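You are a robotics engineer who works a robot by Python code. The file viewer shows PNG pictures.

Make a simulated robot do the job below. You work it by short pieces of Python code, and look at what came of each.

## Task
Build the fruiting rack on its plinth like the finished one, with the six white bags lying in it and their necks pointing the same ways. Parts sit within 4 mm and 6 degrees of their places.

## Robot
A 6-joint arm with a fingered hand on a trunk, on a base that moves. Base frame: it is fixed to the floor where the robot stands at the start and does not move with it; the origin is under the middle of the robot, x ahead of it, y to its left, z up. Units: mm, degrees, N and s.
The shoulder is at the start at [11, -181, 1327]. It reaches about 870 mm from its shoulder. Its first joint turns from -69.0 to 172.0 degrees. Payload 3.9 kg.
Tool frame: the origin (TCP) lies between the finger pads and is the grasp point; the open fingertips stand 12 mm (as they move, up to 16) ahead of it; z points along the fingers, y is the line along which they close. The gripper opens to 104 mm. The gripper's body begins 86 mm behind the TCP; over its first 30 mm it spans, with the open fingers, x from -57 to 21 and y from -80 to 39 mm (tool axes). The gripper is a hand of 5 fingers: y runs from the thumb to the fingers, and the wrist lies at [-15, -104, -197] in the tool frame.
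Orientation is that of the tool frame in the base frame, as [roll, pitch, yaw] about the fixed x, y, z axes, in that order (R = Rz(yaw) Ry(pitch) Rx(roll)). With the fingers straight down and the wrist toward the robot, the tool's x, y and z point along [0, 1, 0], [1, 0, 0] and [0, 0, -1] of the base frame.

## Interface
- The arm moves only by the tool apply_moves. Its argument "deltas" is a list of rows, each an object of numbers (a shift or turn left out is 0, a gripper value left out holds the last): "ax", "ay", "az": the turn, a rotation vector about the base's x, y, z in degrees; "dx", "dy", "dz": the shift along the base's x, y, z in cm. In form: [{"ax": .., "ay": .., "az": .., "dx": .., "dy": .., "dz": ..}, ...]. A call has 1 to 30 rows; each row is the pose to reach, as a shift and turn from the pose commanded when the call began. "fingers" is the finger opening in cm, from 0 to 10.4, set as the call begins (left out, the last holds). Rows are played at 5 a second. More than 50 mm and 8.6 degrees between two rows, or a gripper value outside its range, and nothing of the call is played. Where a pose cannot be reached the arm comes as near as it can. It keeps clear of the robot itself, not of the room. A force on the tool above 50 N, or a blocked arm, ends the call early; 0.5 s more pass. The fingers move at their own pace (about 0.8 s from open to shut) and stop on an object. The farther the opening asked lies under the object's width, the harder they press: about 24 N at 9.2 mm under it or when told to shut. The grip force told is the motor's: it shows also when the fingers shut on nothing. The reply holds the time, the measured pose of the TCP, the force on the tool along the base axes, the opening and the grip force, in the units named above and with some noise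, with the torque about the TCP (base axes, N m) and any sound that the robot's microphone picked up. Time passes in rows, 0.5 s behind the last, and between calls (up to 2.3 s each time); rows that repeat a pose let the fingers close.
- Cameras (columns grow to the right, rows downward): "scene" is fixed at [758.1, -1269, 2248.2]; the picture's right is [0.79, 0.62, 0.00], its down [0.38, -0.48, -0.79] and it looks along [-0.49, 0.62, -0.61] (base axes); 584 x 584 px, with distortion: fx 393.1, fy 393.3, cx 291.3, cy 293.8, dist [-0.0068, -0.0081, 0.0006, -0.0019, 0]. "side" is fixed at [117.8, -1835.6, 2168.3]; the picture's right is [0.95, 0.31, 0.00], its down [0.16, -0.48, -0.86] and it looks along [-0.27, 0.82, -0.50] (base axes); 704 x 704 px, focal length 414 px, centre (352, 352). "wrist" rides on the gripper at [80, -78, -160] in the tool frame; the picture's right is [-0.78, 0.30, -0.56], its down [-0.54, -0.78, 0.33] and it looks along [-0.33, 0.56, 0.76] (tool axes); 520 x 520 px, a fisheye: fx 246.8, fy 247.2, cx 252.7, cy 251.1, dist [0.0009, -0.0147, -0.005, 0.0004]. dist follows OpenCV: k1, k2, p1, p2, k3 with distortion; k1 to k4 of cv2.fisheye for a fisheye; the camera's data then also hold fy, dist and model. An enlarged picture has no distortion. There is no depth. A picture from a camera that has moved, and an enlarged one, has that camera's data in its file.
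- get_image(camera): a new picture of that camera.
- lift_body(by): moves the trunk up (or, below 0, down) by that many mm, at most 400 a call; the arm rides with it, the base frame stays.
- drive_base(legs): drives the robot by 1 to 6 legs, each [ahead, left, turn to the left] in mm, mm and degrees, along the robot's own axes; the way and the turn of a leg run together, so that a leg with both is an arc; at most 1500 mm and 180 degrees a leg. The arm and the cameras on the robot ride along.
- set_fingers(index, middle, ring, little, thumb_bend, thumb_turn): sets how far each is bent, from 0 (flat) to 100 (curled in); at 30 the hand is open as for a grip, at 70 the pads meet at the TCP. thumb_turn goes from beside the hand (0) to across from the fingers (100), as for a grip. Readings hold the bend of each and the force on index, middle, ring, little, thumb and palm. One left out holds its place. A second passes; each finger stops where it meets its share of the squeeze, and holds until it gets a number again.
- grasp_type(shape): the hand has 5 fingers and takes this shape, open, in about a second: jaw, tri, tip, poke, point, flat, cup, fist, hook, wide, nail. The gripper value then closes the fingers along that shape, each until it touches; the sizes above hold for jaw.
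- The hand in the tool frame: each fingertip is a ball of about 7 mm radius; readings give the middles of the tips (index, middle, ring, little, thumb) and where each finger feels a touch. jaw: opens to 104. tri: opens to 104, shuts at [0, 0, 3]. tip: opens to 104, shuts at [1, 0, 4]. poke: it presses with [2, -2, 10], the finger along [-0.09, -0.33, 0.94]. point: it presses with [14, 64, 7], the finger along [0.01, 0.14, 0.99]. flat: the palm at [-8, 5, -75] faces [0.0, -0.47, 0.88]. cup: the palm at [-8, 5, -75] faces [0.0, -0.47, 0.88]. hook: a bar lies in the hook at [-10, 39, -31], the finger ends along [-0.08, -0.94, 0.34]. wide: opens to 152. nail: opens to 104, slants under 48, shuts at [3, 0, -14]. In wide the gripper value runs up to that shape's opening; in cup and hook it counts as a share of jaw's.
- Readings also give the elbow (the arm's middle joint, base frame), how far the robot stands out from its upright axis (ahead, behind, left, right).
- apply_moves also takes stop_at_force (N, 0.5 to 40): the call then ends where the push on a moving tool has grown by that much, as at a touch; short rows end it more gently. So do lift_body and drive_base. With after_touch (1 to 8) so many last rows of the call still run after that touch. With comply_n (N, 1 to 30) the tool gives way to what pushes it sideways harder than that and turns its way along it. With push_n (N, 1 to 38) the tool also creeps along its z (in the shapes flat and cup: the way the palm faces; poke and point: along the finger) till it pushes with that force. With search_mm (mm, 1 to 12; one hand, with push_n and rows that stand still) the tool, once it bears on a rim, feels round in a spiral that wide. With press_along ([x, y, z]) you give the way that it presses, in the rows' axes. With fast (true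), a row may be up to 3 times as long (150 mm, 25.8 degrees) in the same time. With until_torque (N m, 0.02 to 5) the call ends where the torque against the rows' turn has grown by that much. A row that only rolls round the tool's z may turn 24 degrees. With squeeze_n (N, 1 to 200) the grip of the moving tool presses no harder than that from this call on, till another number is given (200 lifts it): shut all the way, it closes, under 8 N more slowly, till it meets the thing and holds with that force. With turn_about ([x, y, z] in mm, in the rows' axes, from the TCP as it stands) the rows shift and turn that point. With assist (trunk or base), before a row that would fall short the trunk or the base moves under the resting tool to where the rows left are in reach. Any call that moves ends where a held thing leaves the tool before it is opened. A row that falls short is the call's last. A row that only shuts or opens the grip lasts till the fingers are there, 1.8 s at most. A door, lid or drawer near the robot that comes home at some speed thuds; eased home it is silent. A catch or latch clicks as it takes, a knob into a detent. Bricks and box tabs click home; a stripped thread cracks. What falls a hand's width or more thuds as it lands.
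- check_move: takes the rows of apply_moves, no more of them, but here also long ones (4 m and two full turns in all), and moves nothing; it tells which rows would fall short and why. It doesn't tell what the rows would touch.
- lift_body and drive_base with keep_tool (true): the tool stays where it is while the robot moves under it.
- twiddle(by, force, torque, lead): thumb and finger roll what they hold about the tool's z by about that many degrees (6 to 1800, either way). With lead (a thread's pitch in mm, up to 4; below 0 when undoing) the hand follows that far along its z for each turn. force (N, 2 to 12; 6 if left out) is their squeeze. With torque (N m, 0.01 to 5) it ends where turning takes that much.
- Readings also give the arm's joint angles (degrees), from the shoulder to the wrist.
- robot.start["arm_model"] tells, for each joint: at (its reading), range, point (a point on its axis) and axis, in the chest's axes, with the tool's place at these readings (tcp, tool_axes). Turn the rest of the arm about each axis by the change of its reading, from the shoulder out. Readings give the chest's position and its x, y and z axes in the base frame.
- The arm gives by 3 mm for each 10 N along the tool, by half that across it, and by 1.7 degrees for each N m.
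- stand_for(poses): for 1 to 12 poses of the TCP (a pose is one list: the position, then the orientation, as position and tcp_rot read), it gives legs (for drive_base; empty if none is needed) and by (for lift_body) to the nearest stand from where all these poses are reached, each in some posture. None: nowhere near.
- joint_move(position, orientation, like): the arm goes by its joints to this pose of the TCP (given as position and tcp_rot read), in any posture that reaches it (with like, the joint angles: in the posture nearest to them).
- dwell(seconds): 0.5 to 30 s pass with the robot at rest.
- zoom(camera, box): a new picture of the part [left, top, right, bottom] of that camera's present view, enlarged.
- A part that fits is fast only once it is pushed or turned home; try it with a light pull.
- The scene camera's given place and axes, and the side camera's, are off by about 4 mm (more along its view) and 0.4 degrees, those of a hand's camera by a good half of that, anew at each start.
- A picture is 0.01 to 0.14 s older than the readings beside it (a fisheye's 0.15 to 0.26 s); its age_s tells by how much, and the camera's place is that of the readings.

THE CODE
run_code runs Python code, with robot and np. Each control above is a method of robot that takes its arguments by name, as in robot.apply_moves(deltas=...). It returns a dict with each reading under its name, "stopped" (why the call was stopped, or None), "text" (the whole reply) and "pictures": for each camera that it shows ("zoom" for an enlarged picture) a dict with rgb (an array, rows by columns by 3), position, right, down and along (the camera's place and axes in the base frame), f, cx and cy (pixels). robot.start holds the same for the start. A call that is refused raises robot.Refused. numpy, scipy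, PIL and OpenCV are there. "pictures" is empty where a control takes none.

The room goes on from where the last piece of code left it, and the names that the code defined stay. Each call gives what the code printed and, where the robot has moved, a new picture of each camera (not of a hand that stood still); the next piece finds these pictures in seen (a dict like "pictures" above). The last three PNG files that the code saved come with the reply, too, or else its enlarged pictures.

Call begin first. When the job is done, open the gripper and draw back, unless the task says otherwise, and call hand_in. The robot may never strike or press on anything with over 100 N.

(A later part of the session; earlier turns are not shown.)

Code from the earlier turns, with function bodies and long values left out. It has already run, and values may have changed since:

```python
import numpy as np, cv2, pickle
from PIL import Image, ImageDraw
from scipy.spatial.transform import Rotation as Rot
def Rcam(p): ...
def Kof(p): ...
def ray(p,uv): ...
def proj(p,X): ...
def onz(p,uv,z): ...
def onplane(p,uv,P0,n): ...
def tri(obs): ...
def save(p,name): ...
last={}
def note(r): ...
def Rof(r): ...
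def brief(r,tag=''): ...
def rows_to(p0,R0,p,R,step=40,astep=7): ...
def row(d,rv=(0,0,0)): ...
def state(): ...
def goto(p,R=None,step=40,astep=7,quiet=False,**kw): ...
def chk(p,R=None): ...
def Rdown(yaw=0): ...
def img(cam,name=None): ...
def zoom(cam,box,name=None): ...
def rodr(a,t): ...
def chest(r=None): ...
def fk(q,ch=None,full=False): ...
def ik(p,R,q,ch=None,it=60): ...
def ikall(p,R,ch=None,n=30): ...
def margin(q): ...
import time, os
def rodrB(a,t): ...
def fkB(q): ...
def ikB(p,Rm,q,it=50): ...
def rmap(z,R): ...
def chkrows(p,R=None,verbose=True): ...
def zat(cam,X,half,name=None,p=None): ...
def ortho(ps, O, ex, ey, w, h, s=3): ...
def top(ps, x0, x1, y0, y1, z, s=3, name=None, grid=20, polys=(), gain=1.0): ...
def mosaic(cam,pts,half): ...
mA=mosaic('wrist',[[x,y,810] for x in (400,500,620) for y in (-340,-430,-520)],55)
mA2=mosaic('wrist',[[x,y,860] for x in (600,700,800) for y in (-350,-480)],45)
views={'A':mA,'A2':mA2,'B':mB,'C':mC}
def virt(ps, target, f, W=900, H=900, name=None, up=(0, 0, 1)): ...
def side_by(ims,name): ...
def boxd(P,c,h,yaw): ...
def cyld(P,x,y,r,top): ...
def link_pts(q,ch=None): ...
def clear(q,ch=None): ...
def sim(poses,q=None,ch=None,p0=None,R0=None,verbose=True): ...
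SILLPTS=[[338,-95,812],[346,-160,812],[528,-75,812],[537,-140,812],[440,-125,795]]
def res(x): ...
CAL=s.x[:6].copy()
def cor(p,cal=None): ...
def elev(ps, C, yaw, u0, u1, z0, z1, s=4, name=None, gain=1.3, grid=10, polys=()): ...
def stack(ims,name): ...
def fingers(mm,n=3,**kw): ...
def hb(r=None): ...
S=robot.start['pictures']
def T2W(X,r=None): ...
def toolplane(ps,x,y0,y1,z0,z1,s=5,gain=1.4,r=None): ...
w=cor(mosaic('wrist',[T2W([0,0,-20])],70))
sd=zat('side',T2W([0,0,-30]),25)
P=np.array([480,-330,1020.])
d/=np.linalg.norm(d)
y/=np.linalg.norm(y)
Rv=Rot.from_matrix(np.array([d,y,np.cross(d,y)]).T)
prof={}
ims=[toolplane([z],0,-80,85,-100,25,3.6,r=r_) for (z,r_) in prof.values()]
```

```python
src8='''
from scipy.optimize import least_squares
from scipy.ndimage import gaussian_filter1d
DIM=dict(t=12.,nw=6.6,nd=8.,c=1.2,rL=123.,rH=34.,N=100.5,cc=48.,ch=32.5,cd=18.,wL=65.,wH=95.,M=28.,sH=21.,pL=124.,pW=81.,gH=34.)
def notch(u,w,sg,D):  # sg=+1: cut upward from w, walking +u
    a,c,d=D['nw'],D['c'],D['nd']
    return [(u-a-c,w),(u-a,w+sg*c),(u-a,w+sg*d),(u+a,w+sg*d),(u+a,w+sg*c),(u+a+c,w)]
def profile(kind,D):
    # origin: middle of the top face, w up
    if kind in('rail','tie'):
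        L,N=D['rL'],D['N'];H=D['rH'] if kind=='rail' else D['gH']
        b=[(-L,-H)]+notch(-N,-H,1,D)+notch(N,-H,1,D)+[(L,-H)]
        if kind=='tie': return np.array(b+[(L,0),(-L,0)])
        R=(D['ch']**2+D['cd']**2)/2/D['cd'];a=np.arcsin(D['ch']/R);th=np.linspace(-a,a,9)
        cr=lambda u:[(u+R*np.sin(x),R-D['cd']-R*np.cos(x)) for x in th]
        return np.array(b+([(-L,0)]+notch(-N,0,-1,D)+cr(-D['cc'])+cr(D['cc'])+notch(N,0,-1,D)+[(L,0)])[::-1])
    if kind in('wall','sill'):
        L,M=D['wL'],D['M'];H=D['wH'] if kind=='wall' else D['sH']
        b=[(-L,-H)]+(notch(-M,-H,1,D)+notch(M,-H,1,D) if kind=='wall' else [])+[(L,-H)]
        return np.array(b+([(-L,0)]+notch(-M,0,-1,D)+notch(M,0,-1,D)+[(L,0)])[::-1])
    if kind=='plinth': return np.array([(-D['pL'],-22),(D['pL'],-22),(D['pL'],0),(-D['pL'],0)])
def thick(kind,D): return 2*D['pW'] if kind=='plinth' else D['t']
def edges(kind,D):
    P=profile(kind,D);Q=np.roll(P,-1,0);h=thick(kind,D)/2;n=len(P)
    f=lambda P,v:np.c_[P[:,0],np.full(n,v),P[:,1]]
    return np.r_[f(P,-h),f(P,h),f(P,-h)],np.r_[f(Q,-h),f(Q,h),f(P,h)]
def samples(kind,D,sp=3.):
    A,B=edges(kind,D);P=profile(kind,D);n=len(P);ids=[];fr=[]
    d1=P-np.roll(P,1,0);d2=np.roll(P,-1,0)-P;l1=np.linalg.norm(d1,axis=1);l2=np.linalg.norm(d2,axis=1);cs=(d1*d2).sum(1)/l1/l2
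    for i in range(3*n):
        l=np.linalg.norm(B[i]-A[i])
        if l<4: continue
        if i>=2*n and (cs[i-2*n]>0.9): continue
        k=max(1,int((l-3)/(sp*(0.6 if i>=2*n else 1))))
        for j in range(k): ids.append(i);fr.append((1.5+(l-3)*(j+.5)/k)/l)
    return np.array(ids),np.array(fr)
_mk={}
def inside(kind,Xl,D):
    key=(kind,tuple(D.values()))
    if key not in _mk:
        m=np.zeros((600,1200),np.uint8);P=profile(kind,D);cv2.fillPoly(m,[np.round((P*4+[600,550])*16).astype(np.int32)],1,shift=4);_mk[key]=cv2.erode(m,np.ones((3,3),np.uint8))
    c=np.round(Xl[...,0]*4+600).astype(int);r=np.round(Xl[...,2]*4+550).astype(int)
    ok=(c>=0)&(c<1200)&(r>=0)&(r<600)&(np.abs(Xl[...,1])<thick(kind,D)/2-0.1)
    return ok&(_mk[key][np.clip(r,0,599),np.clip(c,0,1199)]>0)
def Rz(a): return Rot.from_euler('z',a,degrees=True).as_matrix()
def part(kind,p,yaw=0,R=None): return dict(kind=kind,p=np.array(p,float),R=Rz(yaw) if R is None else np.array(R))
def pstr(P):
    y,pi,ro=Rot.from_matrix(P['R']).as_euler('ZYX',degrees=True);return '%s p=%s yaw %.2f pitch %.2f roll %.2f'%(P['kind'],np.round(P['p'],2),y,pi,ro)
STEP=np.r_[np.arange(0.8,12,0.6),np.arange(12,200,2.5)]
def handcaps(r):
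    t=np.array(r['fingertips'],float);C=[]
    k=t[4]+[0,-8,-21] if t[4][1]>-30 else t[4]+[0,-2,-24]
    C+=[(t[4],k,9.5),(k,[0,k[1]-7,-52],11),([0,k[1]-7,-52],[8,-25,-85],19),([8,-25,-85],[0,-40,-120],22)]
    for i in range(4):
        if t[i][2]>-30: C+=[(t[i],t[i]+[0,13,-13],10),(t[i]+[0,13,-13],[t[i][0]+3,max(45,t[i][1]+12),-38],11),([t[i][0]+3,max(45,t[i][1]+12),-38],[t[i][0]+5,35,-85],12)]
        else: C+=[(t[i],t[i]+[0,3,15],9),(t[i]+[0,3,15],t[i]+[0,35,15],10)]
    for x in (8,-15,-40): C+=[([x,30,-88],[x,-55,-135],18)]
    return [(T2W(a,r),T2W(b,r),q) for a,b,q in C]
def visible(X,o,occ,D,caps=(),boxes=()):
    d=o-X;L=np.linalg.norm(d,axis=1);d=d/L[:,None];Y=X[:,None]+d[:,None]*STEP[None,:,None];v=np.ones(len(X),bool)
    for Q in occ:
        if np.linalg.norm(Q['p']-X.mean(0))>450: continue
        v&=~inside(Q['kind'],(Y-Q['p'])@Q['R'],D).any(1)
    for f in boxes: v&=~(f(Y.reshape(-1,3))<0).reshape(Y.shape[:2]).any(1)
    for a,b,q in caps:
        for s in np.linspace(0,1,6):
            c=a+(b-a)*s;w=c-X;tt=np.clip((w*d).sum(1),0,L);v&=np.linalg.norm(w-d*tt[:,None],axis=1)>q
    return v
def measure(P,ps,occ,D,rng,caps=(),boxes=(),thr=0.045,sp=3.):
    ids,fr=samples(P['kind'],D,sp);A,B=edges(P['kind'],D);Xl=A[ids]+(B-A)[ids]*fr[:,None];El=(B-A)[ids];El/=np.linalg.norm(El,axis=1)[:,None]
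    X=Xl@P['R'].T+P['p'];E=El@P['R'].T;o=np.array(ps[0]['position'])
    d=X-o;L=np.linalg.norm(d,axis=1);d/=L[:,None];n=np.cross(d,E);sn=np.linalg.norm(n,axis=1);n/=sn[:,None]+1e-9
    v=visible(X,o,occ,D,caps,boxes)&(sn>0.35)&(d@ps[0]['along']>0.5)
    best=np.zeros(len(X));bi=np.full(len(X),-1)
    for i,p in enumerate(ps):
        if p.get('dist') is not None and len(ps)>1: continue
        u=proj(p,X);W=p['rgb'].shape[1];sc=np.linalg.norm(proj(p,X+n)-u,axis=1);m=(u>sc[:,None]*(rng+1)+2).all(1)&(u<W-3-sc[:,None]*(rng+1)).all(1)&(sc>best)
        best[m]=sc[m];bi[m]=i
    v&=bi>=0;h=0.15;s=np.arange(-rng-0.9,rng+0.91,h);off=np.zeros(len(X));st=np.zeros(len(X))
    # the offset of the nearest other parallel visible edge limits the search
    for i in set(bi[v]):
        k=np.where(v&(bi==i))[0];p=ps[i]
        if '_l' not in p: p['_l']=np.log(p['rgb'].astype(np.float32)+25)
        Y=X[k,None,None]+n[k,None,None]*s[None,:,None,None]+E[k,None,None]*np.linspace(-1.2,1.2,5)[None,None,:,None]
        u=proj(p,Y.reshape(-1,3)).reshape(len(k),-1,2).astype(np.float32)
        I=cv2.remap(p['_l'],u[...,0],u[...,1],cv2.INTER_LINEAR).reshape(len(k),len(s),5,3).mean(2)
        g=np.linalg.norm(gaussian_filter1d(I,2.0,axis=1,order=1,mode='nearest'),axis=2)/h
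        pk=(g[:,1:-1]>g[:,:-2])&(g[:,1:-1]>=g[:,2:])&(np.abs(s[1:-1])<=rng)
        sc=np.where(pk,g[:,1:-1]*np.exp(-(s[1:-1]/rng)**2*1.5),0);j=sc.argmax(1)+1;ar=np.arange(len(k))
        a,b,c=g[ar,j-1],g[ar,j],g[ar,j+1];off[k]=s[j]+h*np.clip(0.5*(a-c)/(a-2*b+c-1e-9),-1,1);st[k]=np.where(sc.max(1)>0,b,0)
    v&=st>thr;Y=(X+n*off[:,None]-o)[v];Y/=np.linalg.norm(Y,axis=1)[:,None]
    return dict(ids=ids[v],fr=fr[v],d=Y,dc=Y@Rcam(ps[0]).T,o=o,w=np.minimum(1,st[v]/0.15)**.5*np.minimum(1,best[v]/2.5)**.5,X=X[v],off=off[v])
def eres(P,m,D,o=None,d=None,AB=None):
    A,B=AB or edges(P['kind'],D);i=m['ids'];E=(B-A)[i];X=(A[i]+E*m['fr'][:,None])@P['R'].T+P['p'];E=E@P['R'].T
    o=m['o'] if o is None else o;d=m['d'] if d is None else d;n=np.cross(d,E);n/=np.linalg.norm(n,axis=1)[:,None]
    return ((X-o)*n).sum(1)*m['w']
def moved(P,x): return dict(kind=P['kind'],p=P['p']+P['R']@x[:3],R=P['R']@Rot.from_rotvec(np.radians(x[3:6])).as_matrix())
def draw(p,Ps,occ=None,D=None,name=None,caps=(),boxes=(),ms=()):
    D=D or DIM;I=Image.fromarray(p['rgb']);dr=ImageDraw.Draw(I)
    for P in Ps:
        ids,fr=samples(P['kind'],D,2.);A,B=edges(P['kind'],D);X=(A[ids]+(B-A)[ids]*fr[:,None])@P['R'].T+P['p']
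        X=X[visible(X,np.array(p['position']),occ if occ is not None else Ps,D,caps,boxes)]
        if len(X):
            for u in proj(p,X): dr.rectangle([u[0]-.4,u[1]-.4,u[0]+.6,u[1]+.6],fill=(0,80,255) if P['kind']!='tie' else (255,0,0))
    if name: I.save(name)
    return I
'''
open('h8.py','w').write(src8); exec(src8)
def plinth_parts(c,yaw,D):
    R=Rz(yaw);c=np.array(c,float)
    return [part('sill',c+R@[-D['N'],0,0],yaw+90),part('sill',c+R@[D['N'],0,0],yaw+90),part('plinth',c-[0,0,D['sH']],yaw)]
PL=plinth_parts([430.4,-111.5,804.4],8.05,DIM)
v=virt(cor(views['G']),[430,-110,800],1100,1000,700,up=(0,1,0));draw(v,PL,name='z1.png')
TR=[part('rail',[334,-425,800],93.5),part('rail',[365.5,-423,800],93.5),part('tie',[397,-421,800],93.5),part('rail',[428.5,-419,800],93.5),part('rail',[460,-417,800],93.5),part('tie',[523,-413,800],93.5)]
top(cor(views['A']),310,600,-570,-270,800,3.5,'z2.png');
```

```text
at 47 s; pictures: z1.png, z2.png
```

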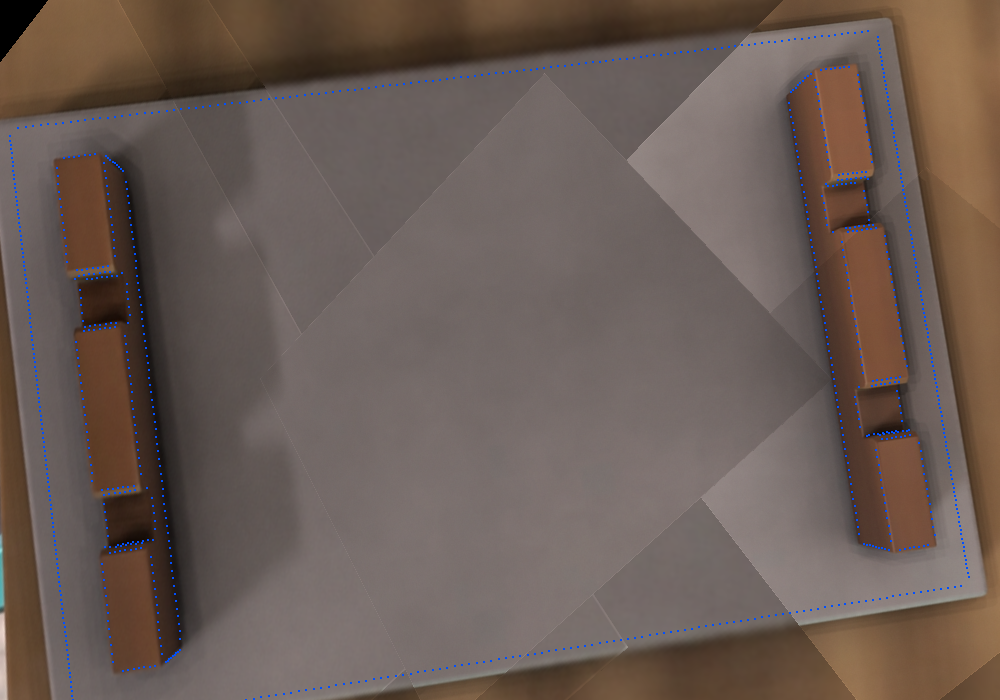

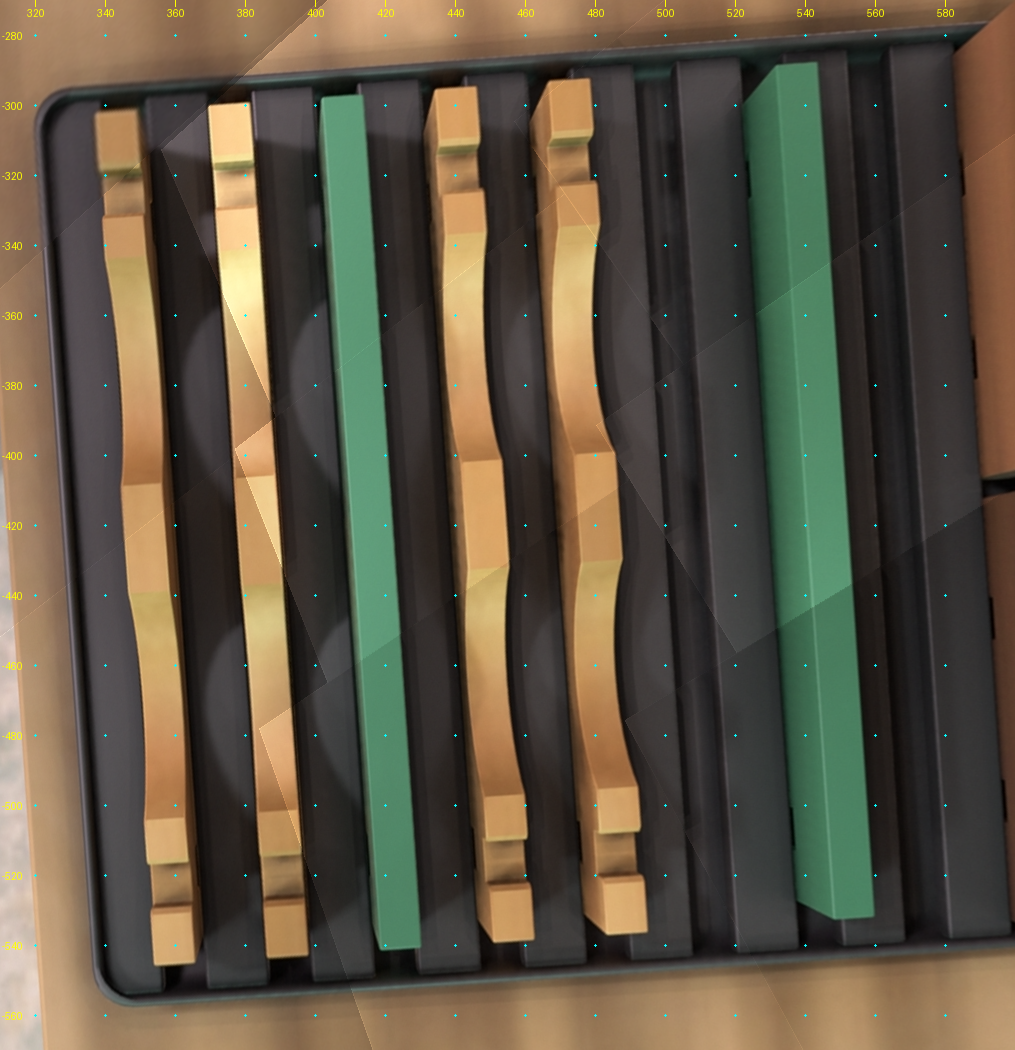

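```python
DIM.update(pL=127.5,pW=84.5)
PARTS={'sillL':PL[0],'sillR':PL[1],'plinth':PL[2],
 'r1':part('rail',[351.3,-423.3,800],93.7),'r2':part('rail',[383.7,-421.3,800],93.7),'g1':part('tie',[415.5,-419.2,800],93.7),'r3':part('rail',[448.4,-417,800],93.7),'r4':part('rail',[480.5,-415,800],93.7),'g2':part('tie',[545.5,-410,800],93.7),
 'r5':part('rail',[732.5,-379.5,796],88.1),'r6':part('rail',[789,-357,796],90)}
for i,x in enumerate((610,642,674.3)):
    PARTS['w%da'%i]=part('wall',[x-2.2,-339.5+2.1*i,860],93.7);PARTS['w%db'%i]=part('wall',[x+6.6,-474.5+2.1*i,860],93.7)
TRAYBOX=lambda P:boxd(P,(515,-412,765),(190,128,8.5),3.7)
OPENCAPS=dict(fingertips=[[6.6,57.8,3.5],[-11.3,58.7,3.2],[-27.5,58.6,-0.4],[-42.5,57.2,-19.1],[0.2,-59.4,3.0]])
CAMT=np.array([80,-78,-160.])
_p=robot.start['pictures']['wrist'];RTC=Rof(robot.start).as_matrix().T@Rcam(_p).T; CAMT=Rof(robot.start).inv().apply(_p['position']-np.array(robot.start['position']));print(RTC,CAMT)
def pose_of(p):
    R=Rcam(p).T@RTC.T;return dict(position=p['position']-R@CAMT,tcp_rot=Rot.from_matrix(R).as_euler('xyz',degrees=True))
def capsof(ps,tips=None):
    r=pose_of(ps[0]);r['fingertips']=tips or ps[0].get('tips') or OPENCAPS['fingertips'];return handcaps(r)
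views['A']=mA+mA2[1:]
VN=['A','B','C','D','E','F','G','H'];views['G']=views['G']+views['G2'][1:]
views['H'][0]['tips']=[[9.0,17.3,3.3],[-8.1,17.4,4.0],[-24.7,-7.3,-54.3],[-35.8,-9.3,-62.3],[-0.3,-17.9,2.9]]
VOFF={v:np.zeros(6) for v in VN}
DK=['t','nw','nd','rL','rH','N','cc','ch','cd','wL','M','pL','pW','sH']
def ba(rng):
    global CAL
    MS=[]
    for v in VN:
        ps=cor(views[v],CAL+VOFF[v]);caps=capsof(views[v])
        for k,P in PARTS.items():
            m=measure(P,ps,list(PARTS.values()),DIM,rng,caps,[TRAYBOX],sp=5.)
            if len(m['ids'])>8: MS.append((v,k,m))
    PK=list(PARTS);nP=len(PK);nV=len(VN)
    def un(x):
        D=dict(DIM);D.update({k:DIM[k]+x[6+i] for i,k in enumerate(DK)});a=6+len(DK)
        return x[:6],D,x[a:a+6*nP].reshape(-1,6),x[a+6*nP:].reshape(-1,6)
    def f(x):
        c,D,xp,xv=un(x);out=[];AB={k:edges(k,D) for k in('rail','tie','wall','sill','plinth')};Ps={k:moved(PARTS[k],xp[i]) for i,k in enumerate(PK)}
        cam={v:cor(views[v][0],c+xv[i]) for i,v in enumerate(VN)}
        for v,k,m in MS:
            p=cam[v];e=eres(Ps[k],m,D,p['position'],m['dc']@np.array([p['right'],p['down'],p['along']]),AB[Ps[k]['kind']])/0.3
            out.append(np.sign(e)*np.sqrt(np.log1p(e*e))*0.5)
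        tilt=np.concatenate([Ps[k]['R'][:2,2]*57.3/(0.05 if k[0] in 'sp' or k in('r5','r6') else 0.4) for k in PK])
        return np.concatenate(out+[c[:3]/0.5,c[3:]/2.5,x[6:6+len(DK)]/1.,(xv/[.03,.03,.03,.3,.3,.3]).ravel(),tilt,xp.ravel()/20,[(D['N']-100.5)/0.5]])
    x0=np.r_[CAL,np.zeros(len(DK)+6*nP),np.concatenate([VOFF[v] for v in VN])]
    s=least_squares(f,x0,max_nfev=8,method='lm' if False else 'trf')
    c,D,xp,xv=un(s.x);CAL=c.copy();DIM.update(D)
    for i,k in enumerate(PK): PARTS[k]=moved(PARTS[k],xp[i])
    for i,v in enumerate(VN): VOFF[v]=xv[i].copy()
    print(rng,'n',len(s.fun),'cost',s.cost,'CAL',CAL,'sd',np.sqrt(np.diag(np.linalg.inv(s.jac.T@s.jac)))[:6])
t=time.time()
for rng in (2.5,1.5,1.0): ba(rng)
print(time.time()-t,{k:round(v,2) for k,v in DIM.items()})
for k in PARTS: print(k,pstr(PARTS[k]))
print(VOFF)
```

```text
[[-0.77 -0.54 -0.33]
 [ 0.3  -0.78  0.55]
 [-0.56  0.33  0.76]] [  81.82  -76.24 -158.82]
2.5 n 6399 cost 751.4225823877018 CAL [ 0.51 -0.15  0.26 -2.46 -1.15 -0.58] sd [0.05 0.05 0.04 0.64 0.5  0.5 ]
1.5 n 6032 cost 479.11282078490296 CAL [ 0.44 -0.12  0.29 -2.94 -1.36 -0.32] sd [0.05 0.05 0.04 0.62 0.5  0.49]
1.0 n 5790 cost 307.81787777335484 CAL [ 0.41 -0.13  0.3  -2.84 -1.56 -0.33] sd [0.05 0.04 0.04 0.62 0.49 0.49]
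71.24545550346375 {'t': np.float64(12.09), 'nw': np.float64(6.44), 'nd': np.float64(7.99), 'c': 1.2, 'rL': np.float64(122.64), 'rH': np.float64(32.76), 'N': np.float64(100.26), 'cc': np.float64(48.13), 'ch': np.float64(32.68), 'cd': np.float64(18.13), 'wL': np.float64(65.15), 'wH': 95.0, 'M': np.float64(28.08), 'sH': np.float64(22.94), 'pL': np.float64(129.77), 'pW': np.float64(85.16), 'gH': 34.0}
sillL sill p=[ 330.47 -124.97  803.39] yaw 97.79 pitch -0.00 roll 0.00
sillR sill p=[529.53 -97.92 804.35] yaw 97.76 pitch 0.00 roll 0.00
plinth plinth p=[ 430.8  -111.35  779.59] yaw 7.77 pitch 0.01 roll 0.02
r1 rail p=[ 351.52 -422.92  798.18] yaw 93.66 pitch -0.18 roll -0.07
r2 rail p=[ 383.96 -421.16  798.29] yaw 93.69 pitch -0.23 roll 0.01
g1 tie p=[ 415.76 -417.13  804.98] yaw 93.57 pitch 0.21 roll -0.09
r3 rail p=[ 448.91 -416.56  798.36] yaw 93.63 pitch 0.24 roll -0.01
r4 rail p=[ 481.39 -414.47  798.01] yaw 93.63 pitch 0.12 roll -0.02
g2 tie p=[ 547.3  -411.53  796.66] yaw 93.62 pitch -0.21 roll -0.13
r5 rail p=[ 732.96 -380.83  793.66] yaw 87.88 pitch -0.00 roll -0.01
r6 rail p=[ 789.79 -358.14  793.59] yaw 89.83 pitch -0.01 roll -0.00
w0a wall p=[ 607.8  -339.73  857.83] yaw 93.19 pitch 0.37 roll 0.39
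w0b wall p=[ 617.16 -475.84  856.67] yaw 93.42 pitch 0.03 roll -0.12
w1a wall p=[ 640.43 -337.67  857.55] yaw 93.59 pitch 0.16 roll -0.01
w1b wall p=[ 649.32 -473.78  857.27] yaw 93.77 pitch -0.23 roll -0.30
w2a wall p=[ 672.74 -335.66  857.84] yaw 93.68 pitch -0.02 roll 0.10
w2b wall p=[ 681.84 -471.71  857.33] yaw 93.85 pitch -0.30 roll -0.16
{'A': array([ 0.02, -0.02, -0.02, -0.05, -0.33, -0.3 ]), 'B': array([ 0.  ,  0.01, -0.01,  0.14, -0.05,  0.25]), 'C': array([-0.  , -0.03,  0.02, -0.58, -0.08, -0.37]), 'D': array([ 0.02,  0.02,  0.01,  0.14, -0.18,  0.11]), 'E': array([-0.03,  0.03, -0.  ,  0.32,  0.31, -0.07]), 'F': array([-0.01,  0.01,  0.01,  0.26, -0.13, -0.13]), 'G': array([ 0.  , -0.  ,  0.01, -0.33,  0.4 ,  0.57]), 'H': array([ 0.  , -0.01, -0.  ,  0.05,  0.03, -0.05])}
at 47 s; pictures: none, as the robot has not moved
```

```python
print(pose_of(views['H'][0]),last['position'],last['tcp_rot'])
DIM.update(t=12.,nw=6.5,nd=8.,rL=122.5,rH=34.,N=100.2,cc=48.1,ch=32.6,cd=18.,wL=65.,wH=94.,M=28.,sH=24.,pL=130.,pW=85.,gH=34.)
DK=['t','nw','rL','N','cc','ch','wL','M']
PARTS['g1']=part('tie',[416.4,-418.8,798],93.65);PARTS['g2']=part('tie',[546.2,-410.5,798],93.65)
PL=plinth_parts([430.4,-111.4,803.8],7.77,DIM);PARTS.update(sillL=PL[0],sillR=PL[1],plinth=PL[2])
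for rng in (1.3,0.9): ba(rng)
print({k:round(float(v),2) for k,v in DIM.items()})
for k in PARTS: print(k,pstr(PARTS[k]))
v=virt(cor(views['G']),[340,-125,800],1500,500,700,up=(0,1,0));v2=virt(cor(views['E']),[530,-100,800],1800,500,700,up=(0,1,0))
side_by([draw(v,list(PARTS.values())),draw(v2,list(PARTS.values()))],'z1.png')
v=virt(cor(views['H']),[480,-380,800],1000,1100,800,up=(0,0,1));draw(v,list(PARTS.values()),name='z2.png',boxes=[TRAYBOX]);
```

```text
{'position': array([ 478.48, -329.76, 1020.14]), 'tcp_rot': array([179.7 ,  36.18,  76.16])} [479.5, -329.7, 1019.3] [179.9, 36.3, 76.2]
1.3 n 6182 cost 411.1774095162004 CAL [ 0.31 -0.2   0.31 -3.25 -1.34  1.06] sd [0.05 0.04 0.04 0.6  0.45 0.47]
0.9 n 5872 cost 293.06792077166506 CAL [ 0.26 -0.19  0.32 -3.5  -1.4   1.64] sd [0.05 0.04 0.04 0.59 0.45 0.46]
{'t': 12.02, 'nw': 6.46, 'nd': 8.0, 'c': 1.2, 'rL': 122.17, 'rH': 34.0, 'N': 99.77, 'cc': 47.92, 'ch': 32.51, 'cd': 18.0, 'wL': 64.92, 'wH': 94.0, 'M': 27.98, 'sH': 24.0, 'pL': 130.0, 'pW': 85.0, 'gH': 34.0}
sillL sill p=[ 330.8  -125.06  803.36] yaw 97.73 pitch -0.00 roll 0.00
sillR sill p=[529.12 -98.35 803.42] yaw 97.70 pitch 0.00 roll -0.02
plinth plinth p=[ 430.01 -111.74  778.34] yaw 7.69 pitch -0.00 roll 0.02
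r1 rail p=[ 351.88 -422.82  797.24] yaw 93.57 pitch -0.27 roll -0.05
r2 rail p=[ 384.25 -420.92  797.4 ] yaw 93.59 pitch -0.21 roll 0.05
g1 tie p=[ 416.67 -418.98  797.31] yaw 93.61 pitch -0.24 roll -0.03
r3 rail p=[ 449.08 -416.81  797.1 ] yaw 93.63 pitch -0.36 roll -0.08
r4 rail p=[ 481.29 -414.72  797.47] yaw 93.62 pitch -0.10 roll -0.07
g2 tie p=[ 546.7  -410.8   796.32] yaw 93.53 pitch -0.17 roll -0.05
r5 rail p=[ 731.57 -381.47  792.95] yaw 87.77 pitch 0.00 roll 0.01
r6 rail p=[ 788.26 -359.07  792.98] yaw 89.84 pitch 0.00 roll -0.02
w0a wall p=[ 607.68 -340.23  856.  ] yaw 93.32 pitch 0.18 roll 0.09
w0b wall p=[ 616.39 -475.92  855.59] yaw 93.34 pitch 0.01 roll -0.01
w1a wall p=[ 640.06 -338.22  855.96] yaw 93.47 pitch 0.11 roll -0.09
w1b wall p=[ 648.57 -473.95  855.97] yaw 93.62 pitch -0.13 roll -0.19
w2a wall p=[ 672.35 -336.24  856.17] yaw 93.49 pitch 0.02 roll -0.01
w2b wall p=[ 680.97 -471.96  856.03] yaw 93.70 pitch -0.25 roll -0.11
at 47 s; pictures: z1.png, z2.png
```

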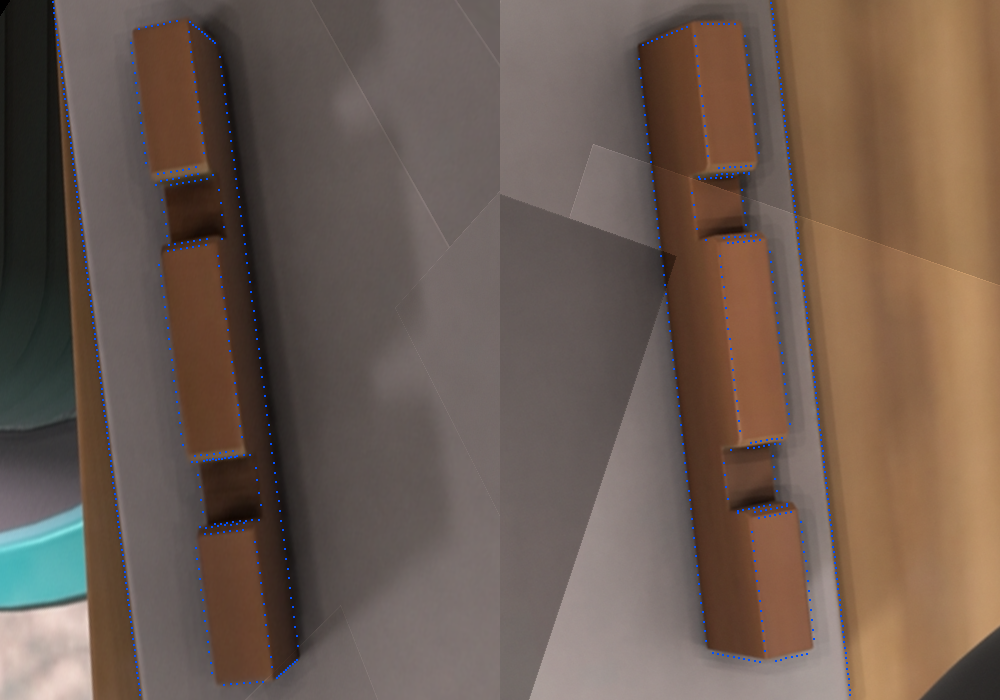

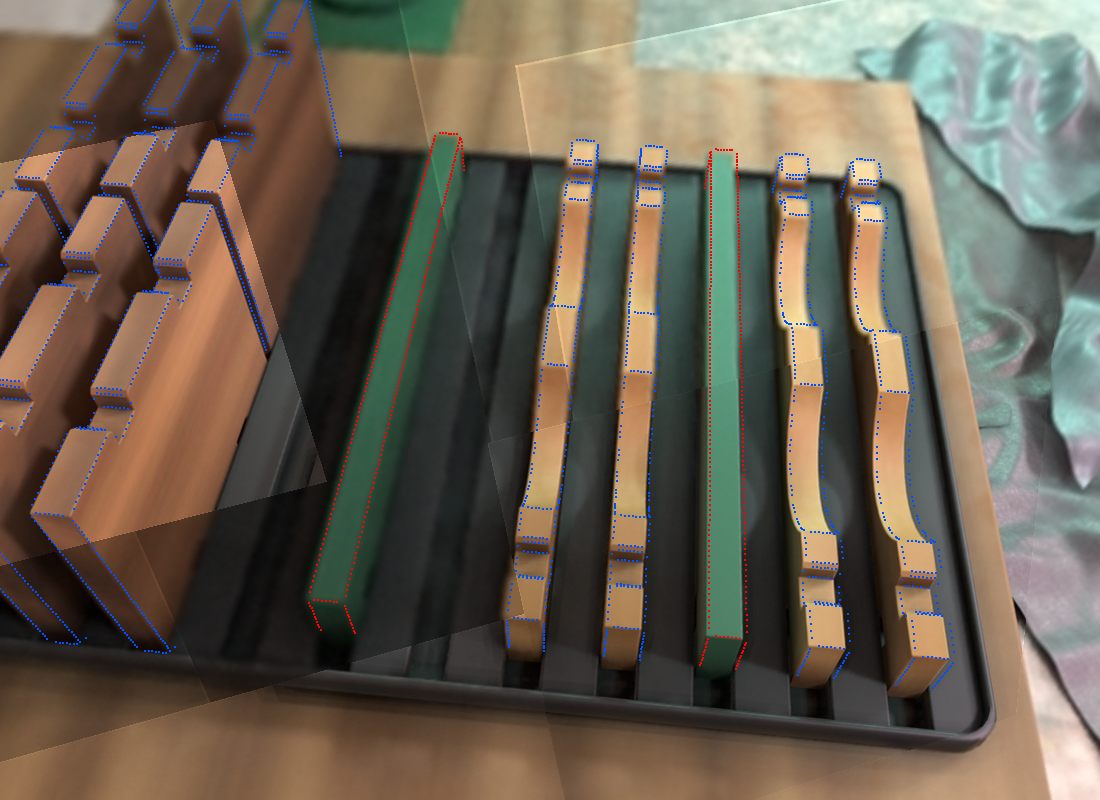

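```python
def rel():
    r=state();p=img('wrist');R=Rof(r)
    print(r['position'],r['tcp_rot'],R.inv().apply(p['position']-np.array(r['position'])),Rot.from_matrix(R.as_matrix().T@Rcam(p).T@RTC.T).as_rotvec(degrees=True))
rel();rel()
r=robot.get_image(camera='wrist');print(r.keys());print(r['text'])
goto([480,-400,960],Rdown(3.6));rel();rel()
fingers(90,3);rel()
fingers(90,3);rel()
views['I']=mosaic('wrist',[[x,y,800] for x in (370,470,620) for y in (-330,-420)]+SILLPTS[:4],40);views['I'][0]['tips']=last['fingertips']
```

```text
[479.5, -329.7, 1019.3] [179.9, 36.3, 76.2] [  80.77  -77.65 -159.1 ] [-0.18  0.13  0.02]
[479.5, -329.7, 1019.4] [179.9, 36.3, 76.2] [  80.83  -77.65 -159.02] [-0.18  0.13  0.02]
dict_keys(['stopped', 'text', 'taken', 'pictures'])
taken
 pos [ 479.9 -402.5  961.4] rot [179.9   0.2  94. ] F [-0.1  0.   0.1] T [0.01, 0.01, 0.05] gap 91.4 ff 0.0 stop: None
[480.2, -402.5, 961.5] [179.9, 0.2, 94.0] [  80.87  -78.94 -158.72] [-0.13  0.12  0.22]
[480.3, -402.3, 961.6] [179.9, 0.2, 94.0] [  80.98  -79.03 -158.62] [-0.13  0.1   0.22]
[480.3, -402.2, 961.5] [179.9, 0.2, 94.0] [  80.98  -79.03 -158.62] [-0.13  0.1   0.22]
[480.3, -402.3, 961.5] [179.9, 0.2, 94.0] [  80.98  -79.03 -158.72] [-0.13  0.1   0.22]
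at 53 s; pictures: scene, wrist, side, 191_zoom.png, 192_zoom.png, 193_zoom.png
```

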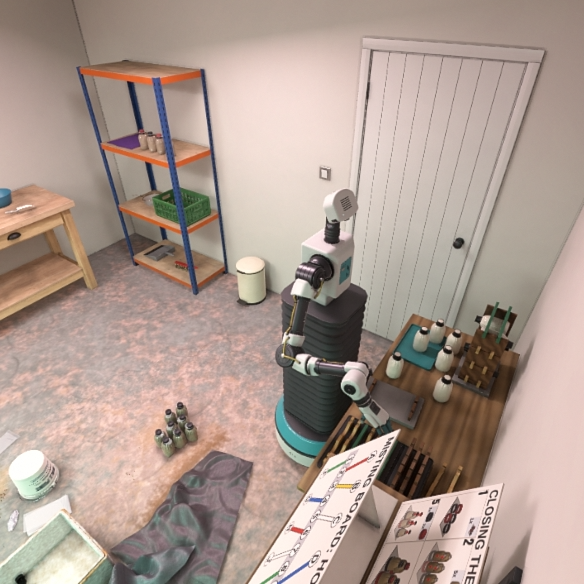

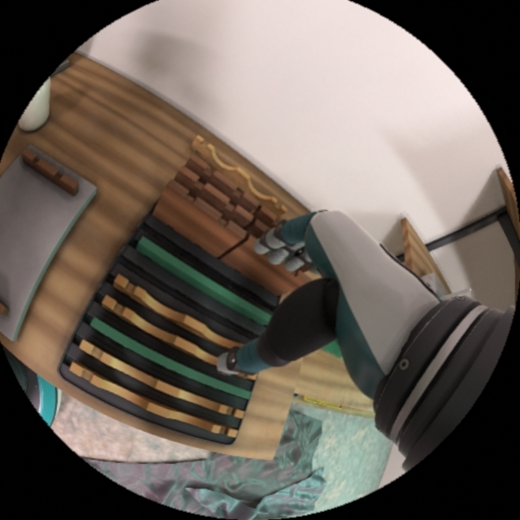

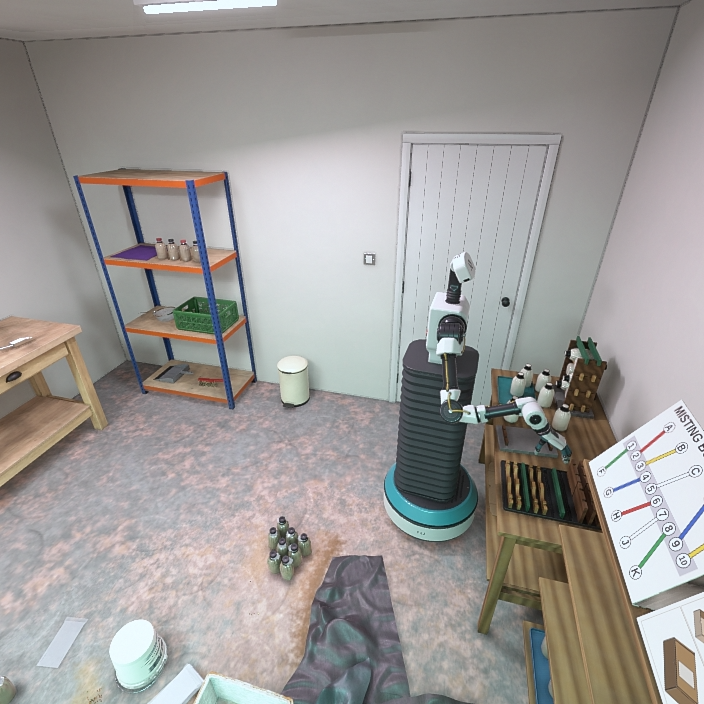

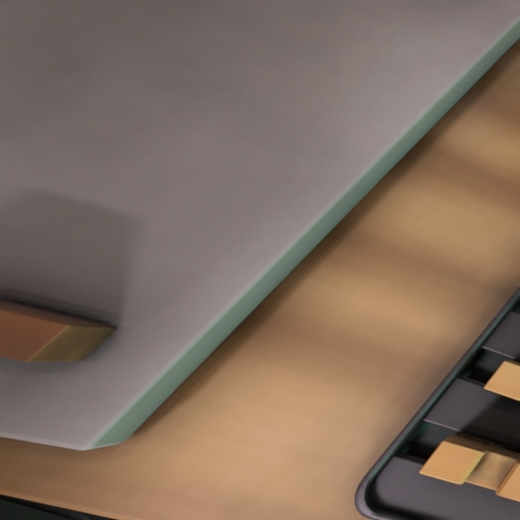

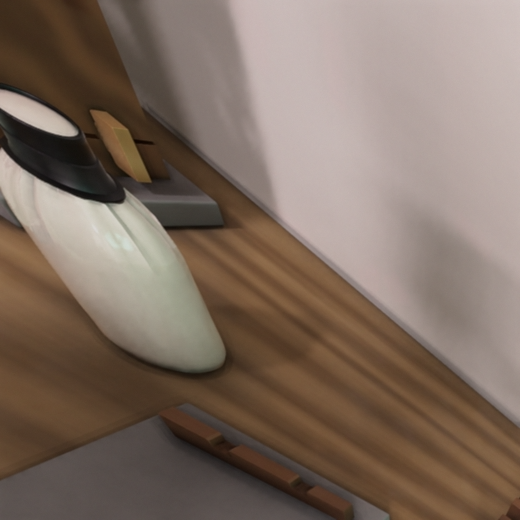

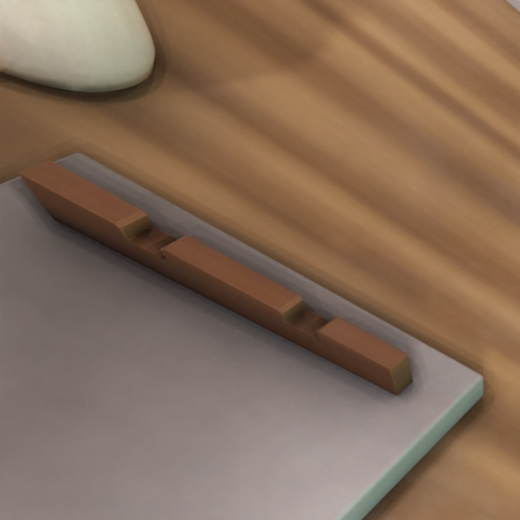

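```python
print(VOFF)
RTC=Rot.from_rotvec(np.radians([-0.1,0.08,0.08])).as_matrix()@RTC; CAMT=np.array([80.3,-78,-159.6]);print(RTC)
VN.append('I');VOFF['I']=np.zeros(6)
for rng in (2.5,1.8,1.2,0.9): ba(rng)
print({k:round(float(v),2) for k,v in DIM.items()})
for k in PARTS: print(k,pstr(PARTS[k]))
print(VOFF)
v=virt(cor(views['H']),[480,-380,800],1000,1100,800,up=(0,0,1));draw(v,list(PARTS.values()),name='z2.png',boxes=[TRAYBOX]);
v=virt(cor(views['I']),[480,-380,800],900,1100,800,up=(0,1,0));draw(v,list(PARTS.values()),name='z1.png',boxes=[TRAYBOX]);
```

```text
{'A': array([ 0.06, -0.03, -0.  , -0.19, -0.49, -0.12]), 'B': array([-0.03,  0.02, -0.01,  0.15,  0.17,  0.22]), 'C': array([-0.01, -0.05,  0.03, -0.69, -0.18, -0.6 ]), 'D': array([ 0.02,  0.02,  0.01,  0.1 , -0.09,  0.24]), 'E': array([-0.02,  0.03, -0.  ,  0.38,  0.27,  0.15]), 'F': array([-0.  ,  0.01, -0.  ,  0.27, -0.06, -0.07]), 'G': array([-0.01, -0.01, -0.01, -0.13,  0.35,  0.14]), 'H': array([ 0.  ,  0.01, -0.01,  0.06,  0.01,  0.05])}
[[-0.78 -0.54 -0.33]
 [ 0.3  -0.78  0.56]
 [-0.56  0.33  0.76]]
2.5 n 7763 cost 653.3888678455837 CAL [ 0.21 -0.13  0.31 -3.35 -1.66  1.56] sd [0.04 0.04 0.04 0.55 0.42 0.45]
1.8 n 7743 cost 565.7436407936424 CAL [ 0.2  -0.13  0.32 -3.35 -1.68  1.55] sd [0.04 0.04 0.04 0.55 0.42 0.45]
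1.2 n 7627 cost 441.92968456721184 CAL [ 0.2  -0.12  0.32 -3.41 -1.68  1.56] sd [0.04 0.04 0.04 0.54 0.42 0.45]
0.9 n 7488 cost 383.65710997111125 CAL [ 0.2  -0.11  0.32 -3.47 -1.6   1.58] sd [0.04 0.04 0.04 0.54 0.42 0.45]
{'t': 12.02, 'nw': 6.42, 'nd': 8.0, 'c': 1.2, 'rL': 122.27, 'rH': 34.0, 'N': 99.92, 'cc': 47.97, 'ch': 32.56, 'cd': 18.0, 'wL': 64.89, 'wH': 94.0, 'M': 27.99, 'sH': 24.0, 'pL': 130.0, 'pW': 85.0, 'gH': 34.0}
sillL sill p=[ 331.   -125.2   803.71] yaw 97.69 pitch -0.00 roll 0.01
sillR sill p=[529.38 -98.63 803.64] yaw 97.65 pitch 0.01 roll -0.03
plinth plinth p=[ 430.26 -111.97  778.53] yaw 7.64 pitch -0.00 roll 0.01
r1 rail p=[ 352.52 -423.92  796.47] yaw 93.51 pitch -0.13 roll -0.08
r2 rail p=[ 384.91 -421.76  796.85] yaw 93.49 pitch -0.20 roll -0.06
g1 tie p=[ 417.27 -419.64  796.71] yaw 93.55 pitch -0.32 roll -0.10
r3 rail p=[ 449.62 -417.71  796.89] yaw 93.53 pitch -0.24 roll 0.02
r4 rail p=[ 481.89 -415.71  797.02] yaw 93.53 pitch -0.20 roll -0.01
g2 tie p=[ 546.94 -411.21  796.16] yaw 93.50 pitch -0.02 roll -0.06
r5 rail p=[ 732.28 -382.01  791.78] yaw 87.72 pitch 0.00 roll 0.00
r6 rail p=[ 788.97 -359.68  792.1 ] yaw 89.80 pitch 0.02 roll -0.02
w0a wall p=[ 607.8  -340.77  855.82] yaw 93.39 pitch 0.12 roll -0.32
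w0b wall p=[ 616.38 -476.39  855.86] yaw 93.49 pitch 0.00 roll -0.00
w1a wall p=[ 640.26 -338.79  855.82] yaw 93.48 pitch 0.11 roll -0.42
w1b wall p=[ 648.79 -474.45  855.86] yaw 93.57 pitch 0.02 roll -0.20
w2a wall p=[ 672.7  -336.79  855.86] yaw 93.43 pitch 0.09 roll -0.35
w2b wall p=[ 681.21 -472.49  855.85] yaw 93.65 pitch -0.10 roll -0.11
{'A': array([ 0.07, -0.02, -0.01, -0.45, -0.57,  0.59]), 'B': array([-0.01,  0.02, -0.01,  0.18,  0.25,  0.5 ]), 'C': array([ 0.01, -0.07,  0.01, -0.73, -0.16, -0.68]), 'D': array([ 0.02,  0.01,  0.01,  0.02, -0.12,  0.23]), 'E': array([-0.02,  0.03, -0.  ,  0.33,  0.27,  0.13]), 'F': array([-0.01, -0.  , -0.  ,  0.19,  0.03, -0.12]), 'G': array([-0.  , -0.01, -0.  , -0.1 ,  0.33,  0.09]), 'H': array([-0.05,  0.01, -0.03,  0.21,  0.18, -0.3 ]), 'I': array([-0.01,  0.03,  0.04,  0.3 , -0.24, -0.42])}
at 53 s; pictures: z2.png, z1.png
```

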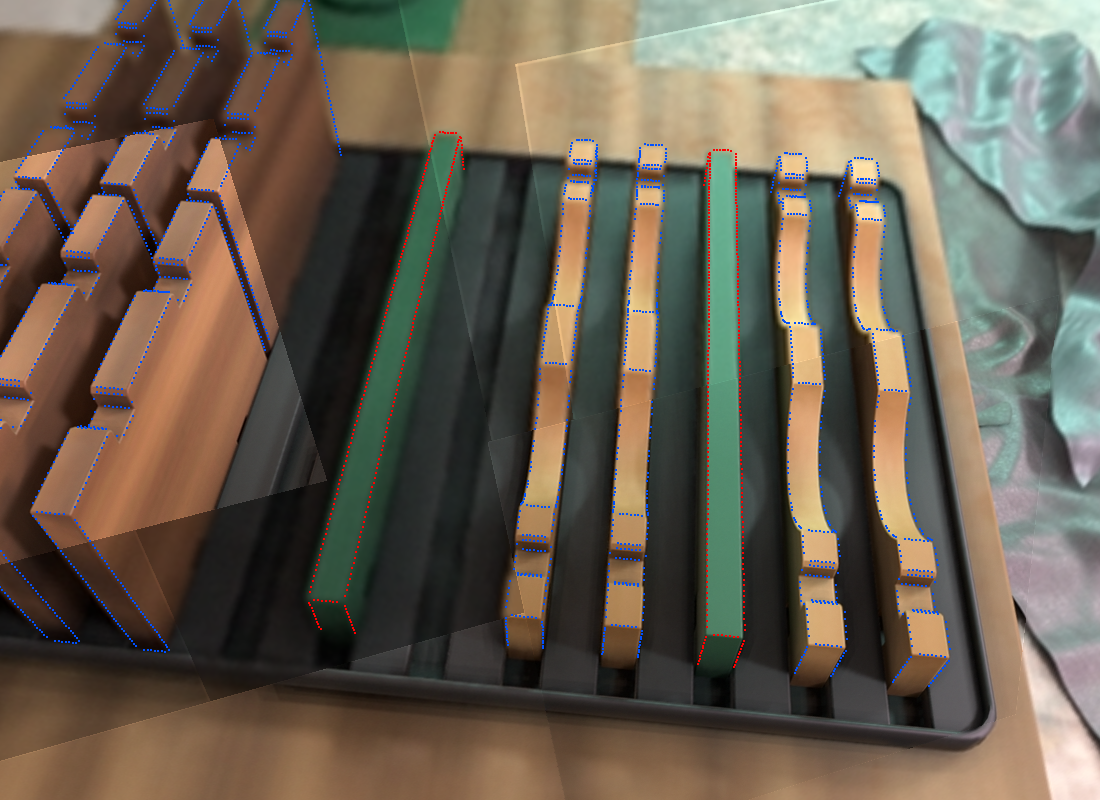

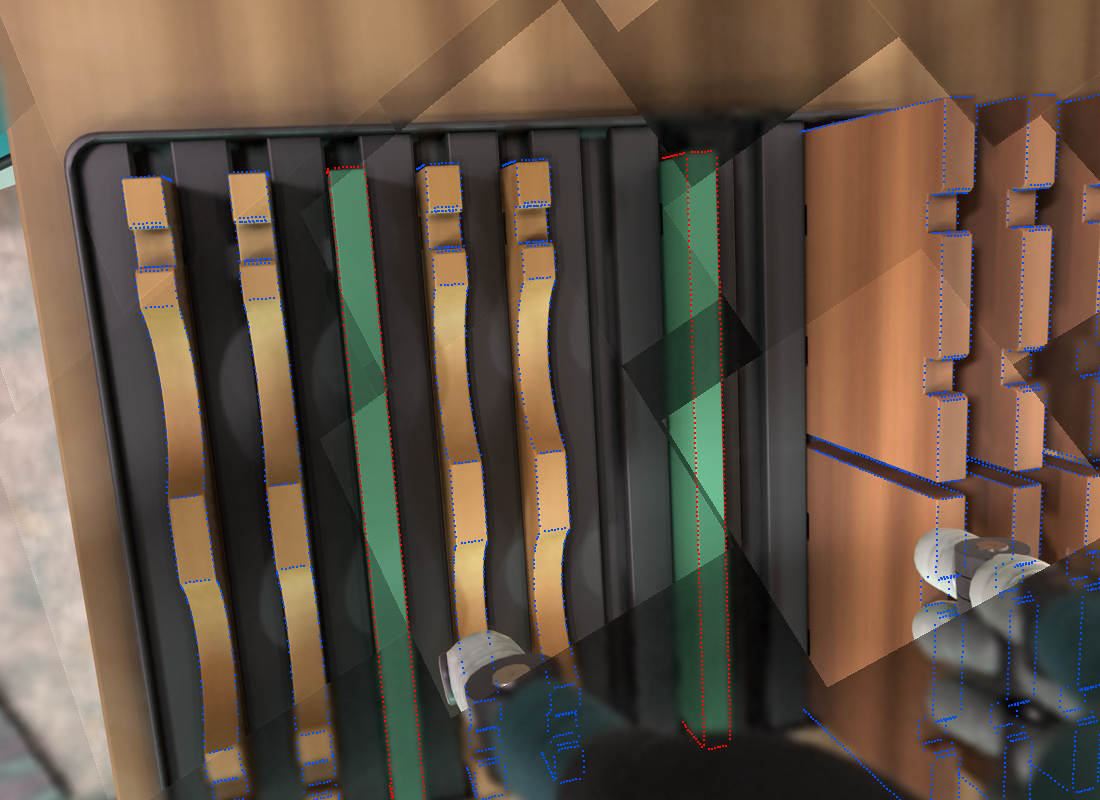

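```python
pickle.dump(dict(CAL=CAL,PARTS=PARTS,DIM=DIM,RTC=RTC,CAMT=CAMT),open('st.pkl','wb'))
DIM.update(t=12.,nw=6.5,rL=122.4,N=100.,cc=48.,ch=32.6,wL=65.,M=28.,wH=93.,sH=24.5)
print('cloth',onz(S['side'],[(325,557),(383,556),(411,692),(285,692)],0),onz(S['scene'],[(212,451),(252,461)],0))
print('bottles',onz(S['side'],[(288,580),(308,556)],0),'bin',onz(S['side'],[(295,405)],0),'legs',onz(S['side'],[(482,632),(482,462)],0),'door',onz(S['side'],[(400,402),(490,415)],0))
print('shelf',onz(S['side'],[(525,622),(542,580)],0))
a=zoom('scene',[270,220,380,330],'z1.png');b=zoom('side',[390,280,500,390],'z2.png')
zoom('side',[470,500,674,704],'z3.png');
```

```text
cloth [[ -477.8   -522.92     0.  ]
 [ -169.36  -414.23     0.  ]
 [  105.74  -989.5      0.  ]
 [ -411.04 -1160.9      0.  ]] [[-438.14 -528.58    0.  ]
 [-199.79 -425.29    0.  ]]
bottles [[-617.11 -708.49    0.  ]
 [-571.1  -547.48    0.  ]] bin [[-1235.31   696.12     0.  ]] legs [[ 383.37 -646.3     0.  ]
 [ 319.73  511.05    0.  ]] door [[-392.68 1020.11    0.  ]
 [ 352.32 1080.7     0.  ]]
shelf [[ 581.35 -533.05    0.  ]
 [ 673.73 -280.34    0.  ]]
at 53 s; pictures: z1.png, z2.png, z3.png
```

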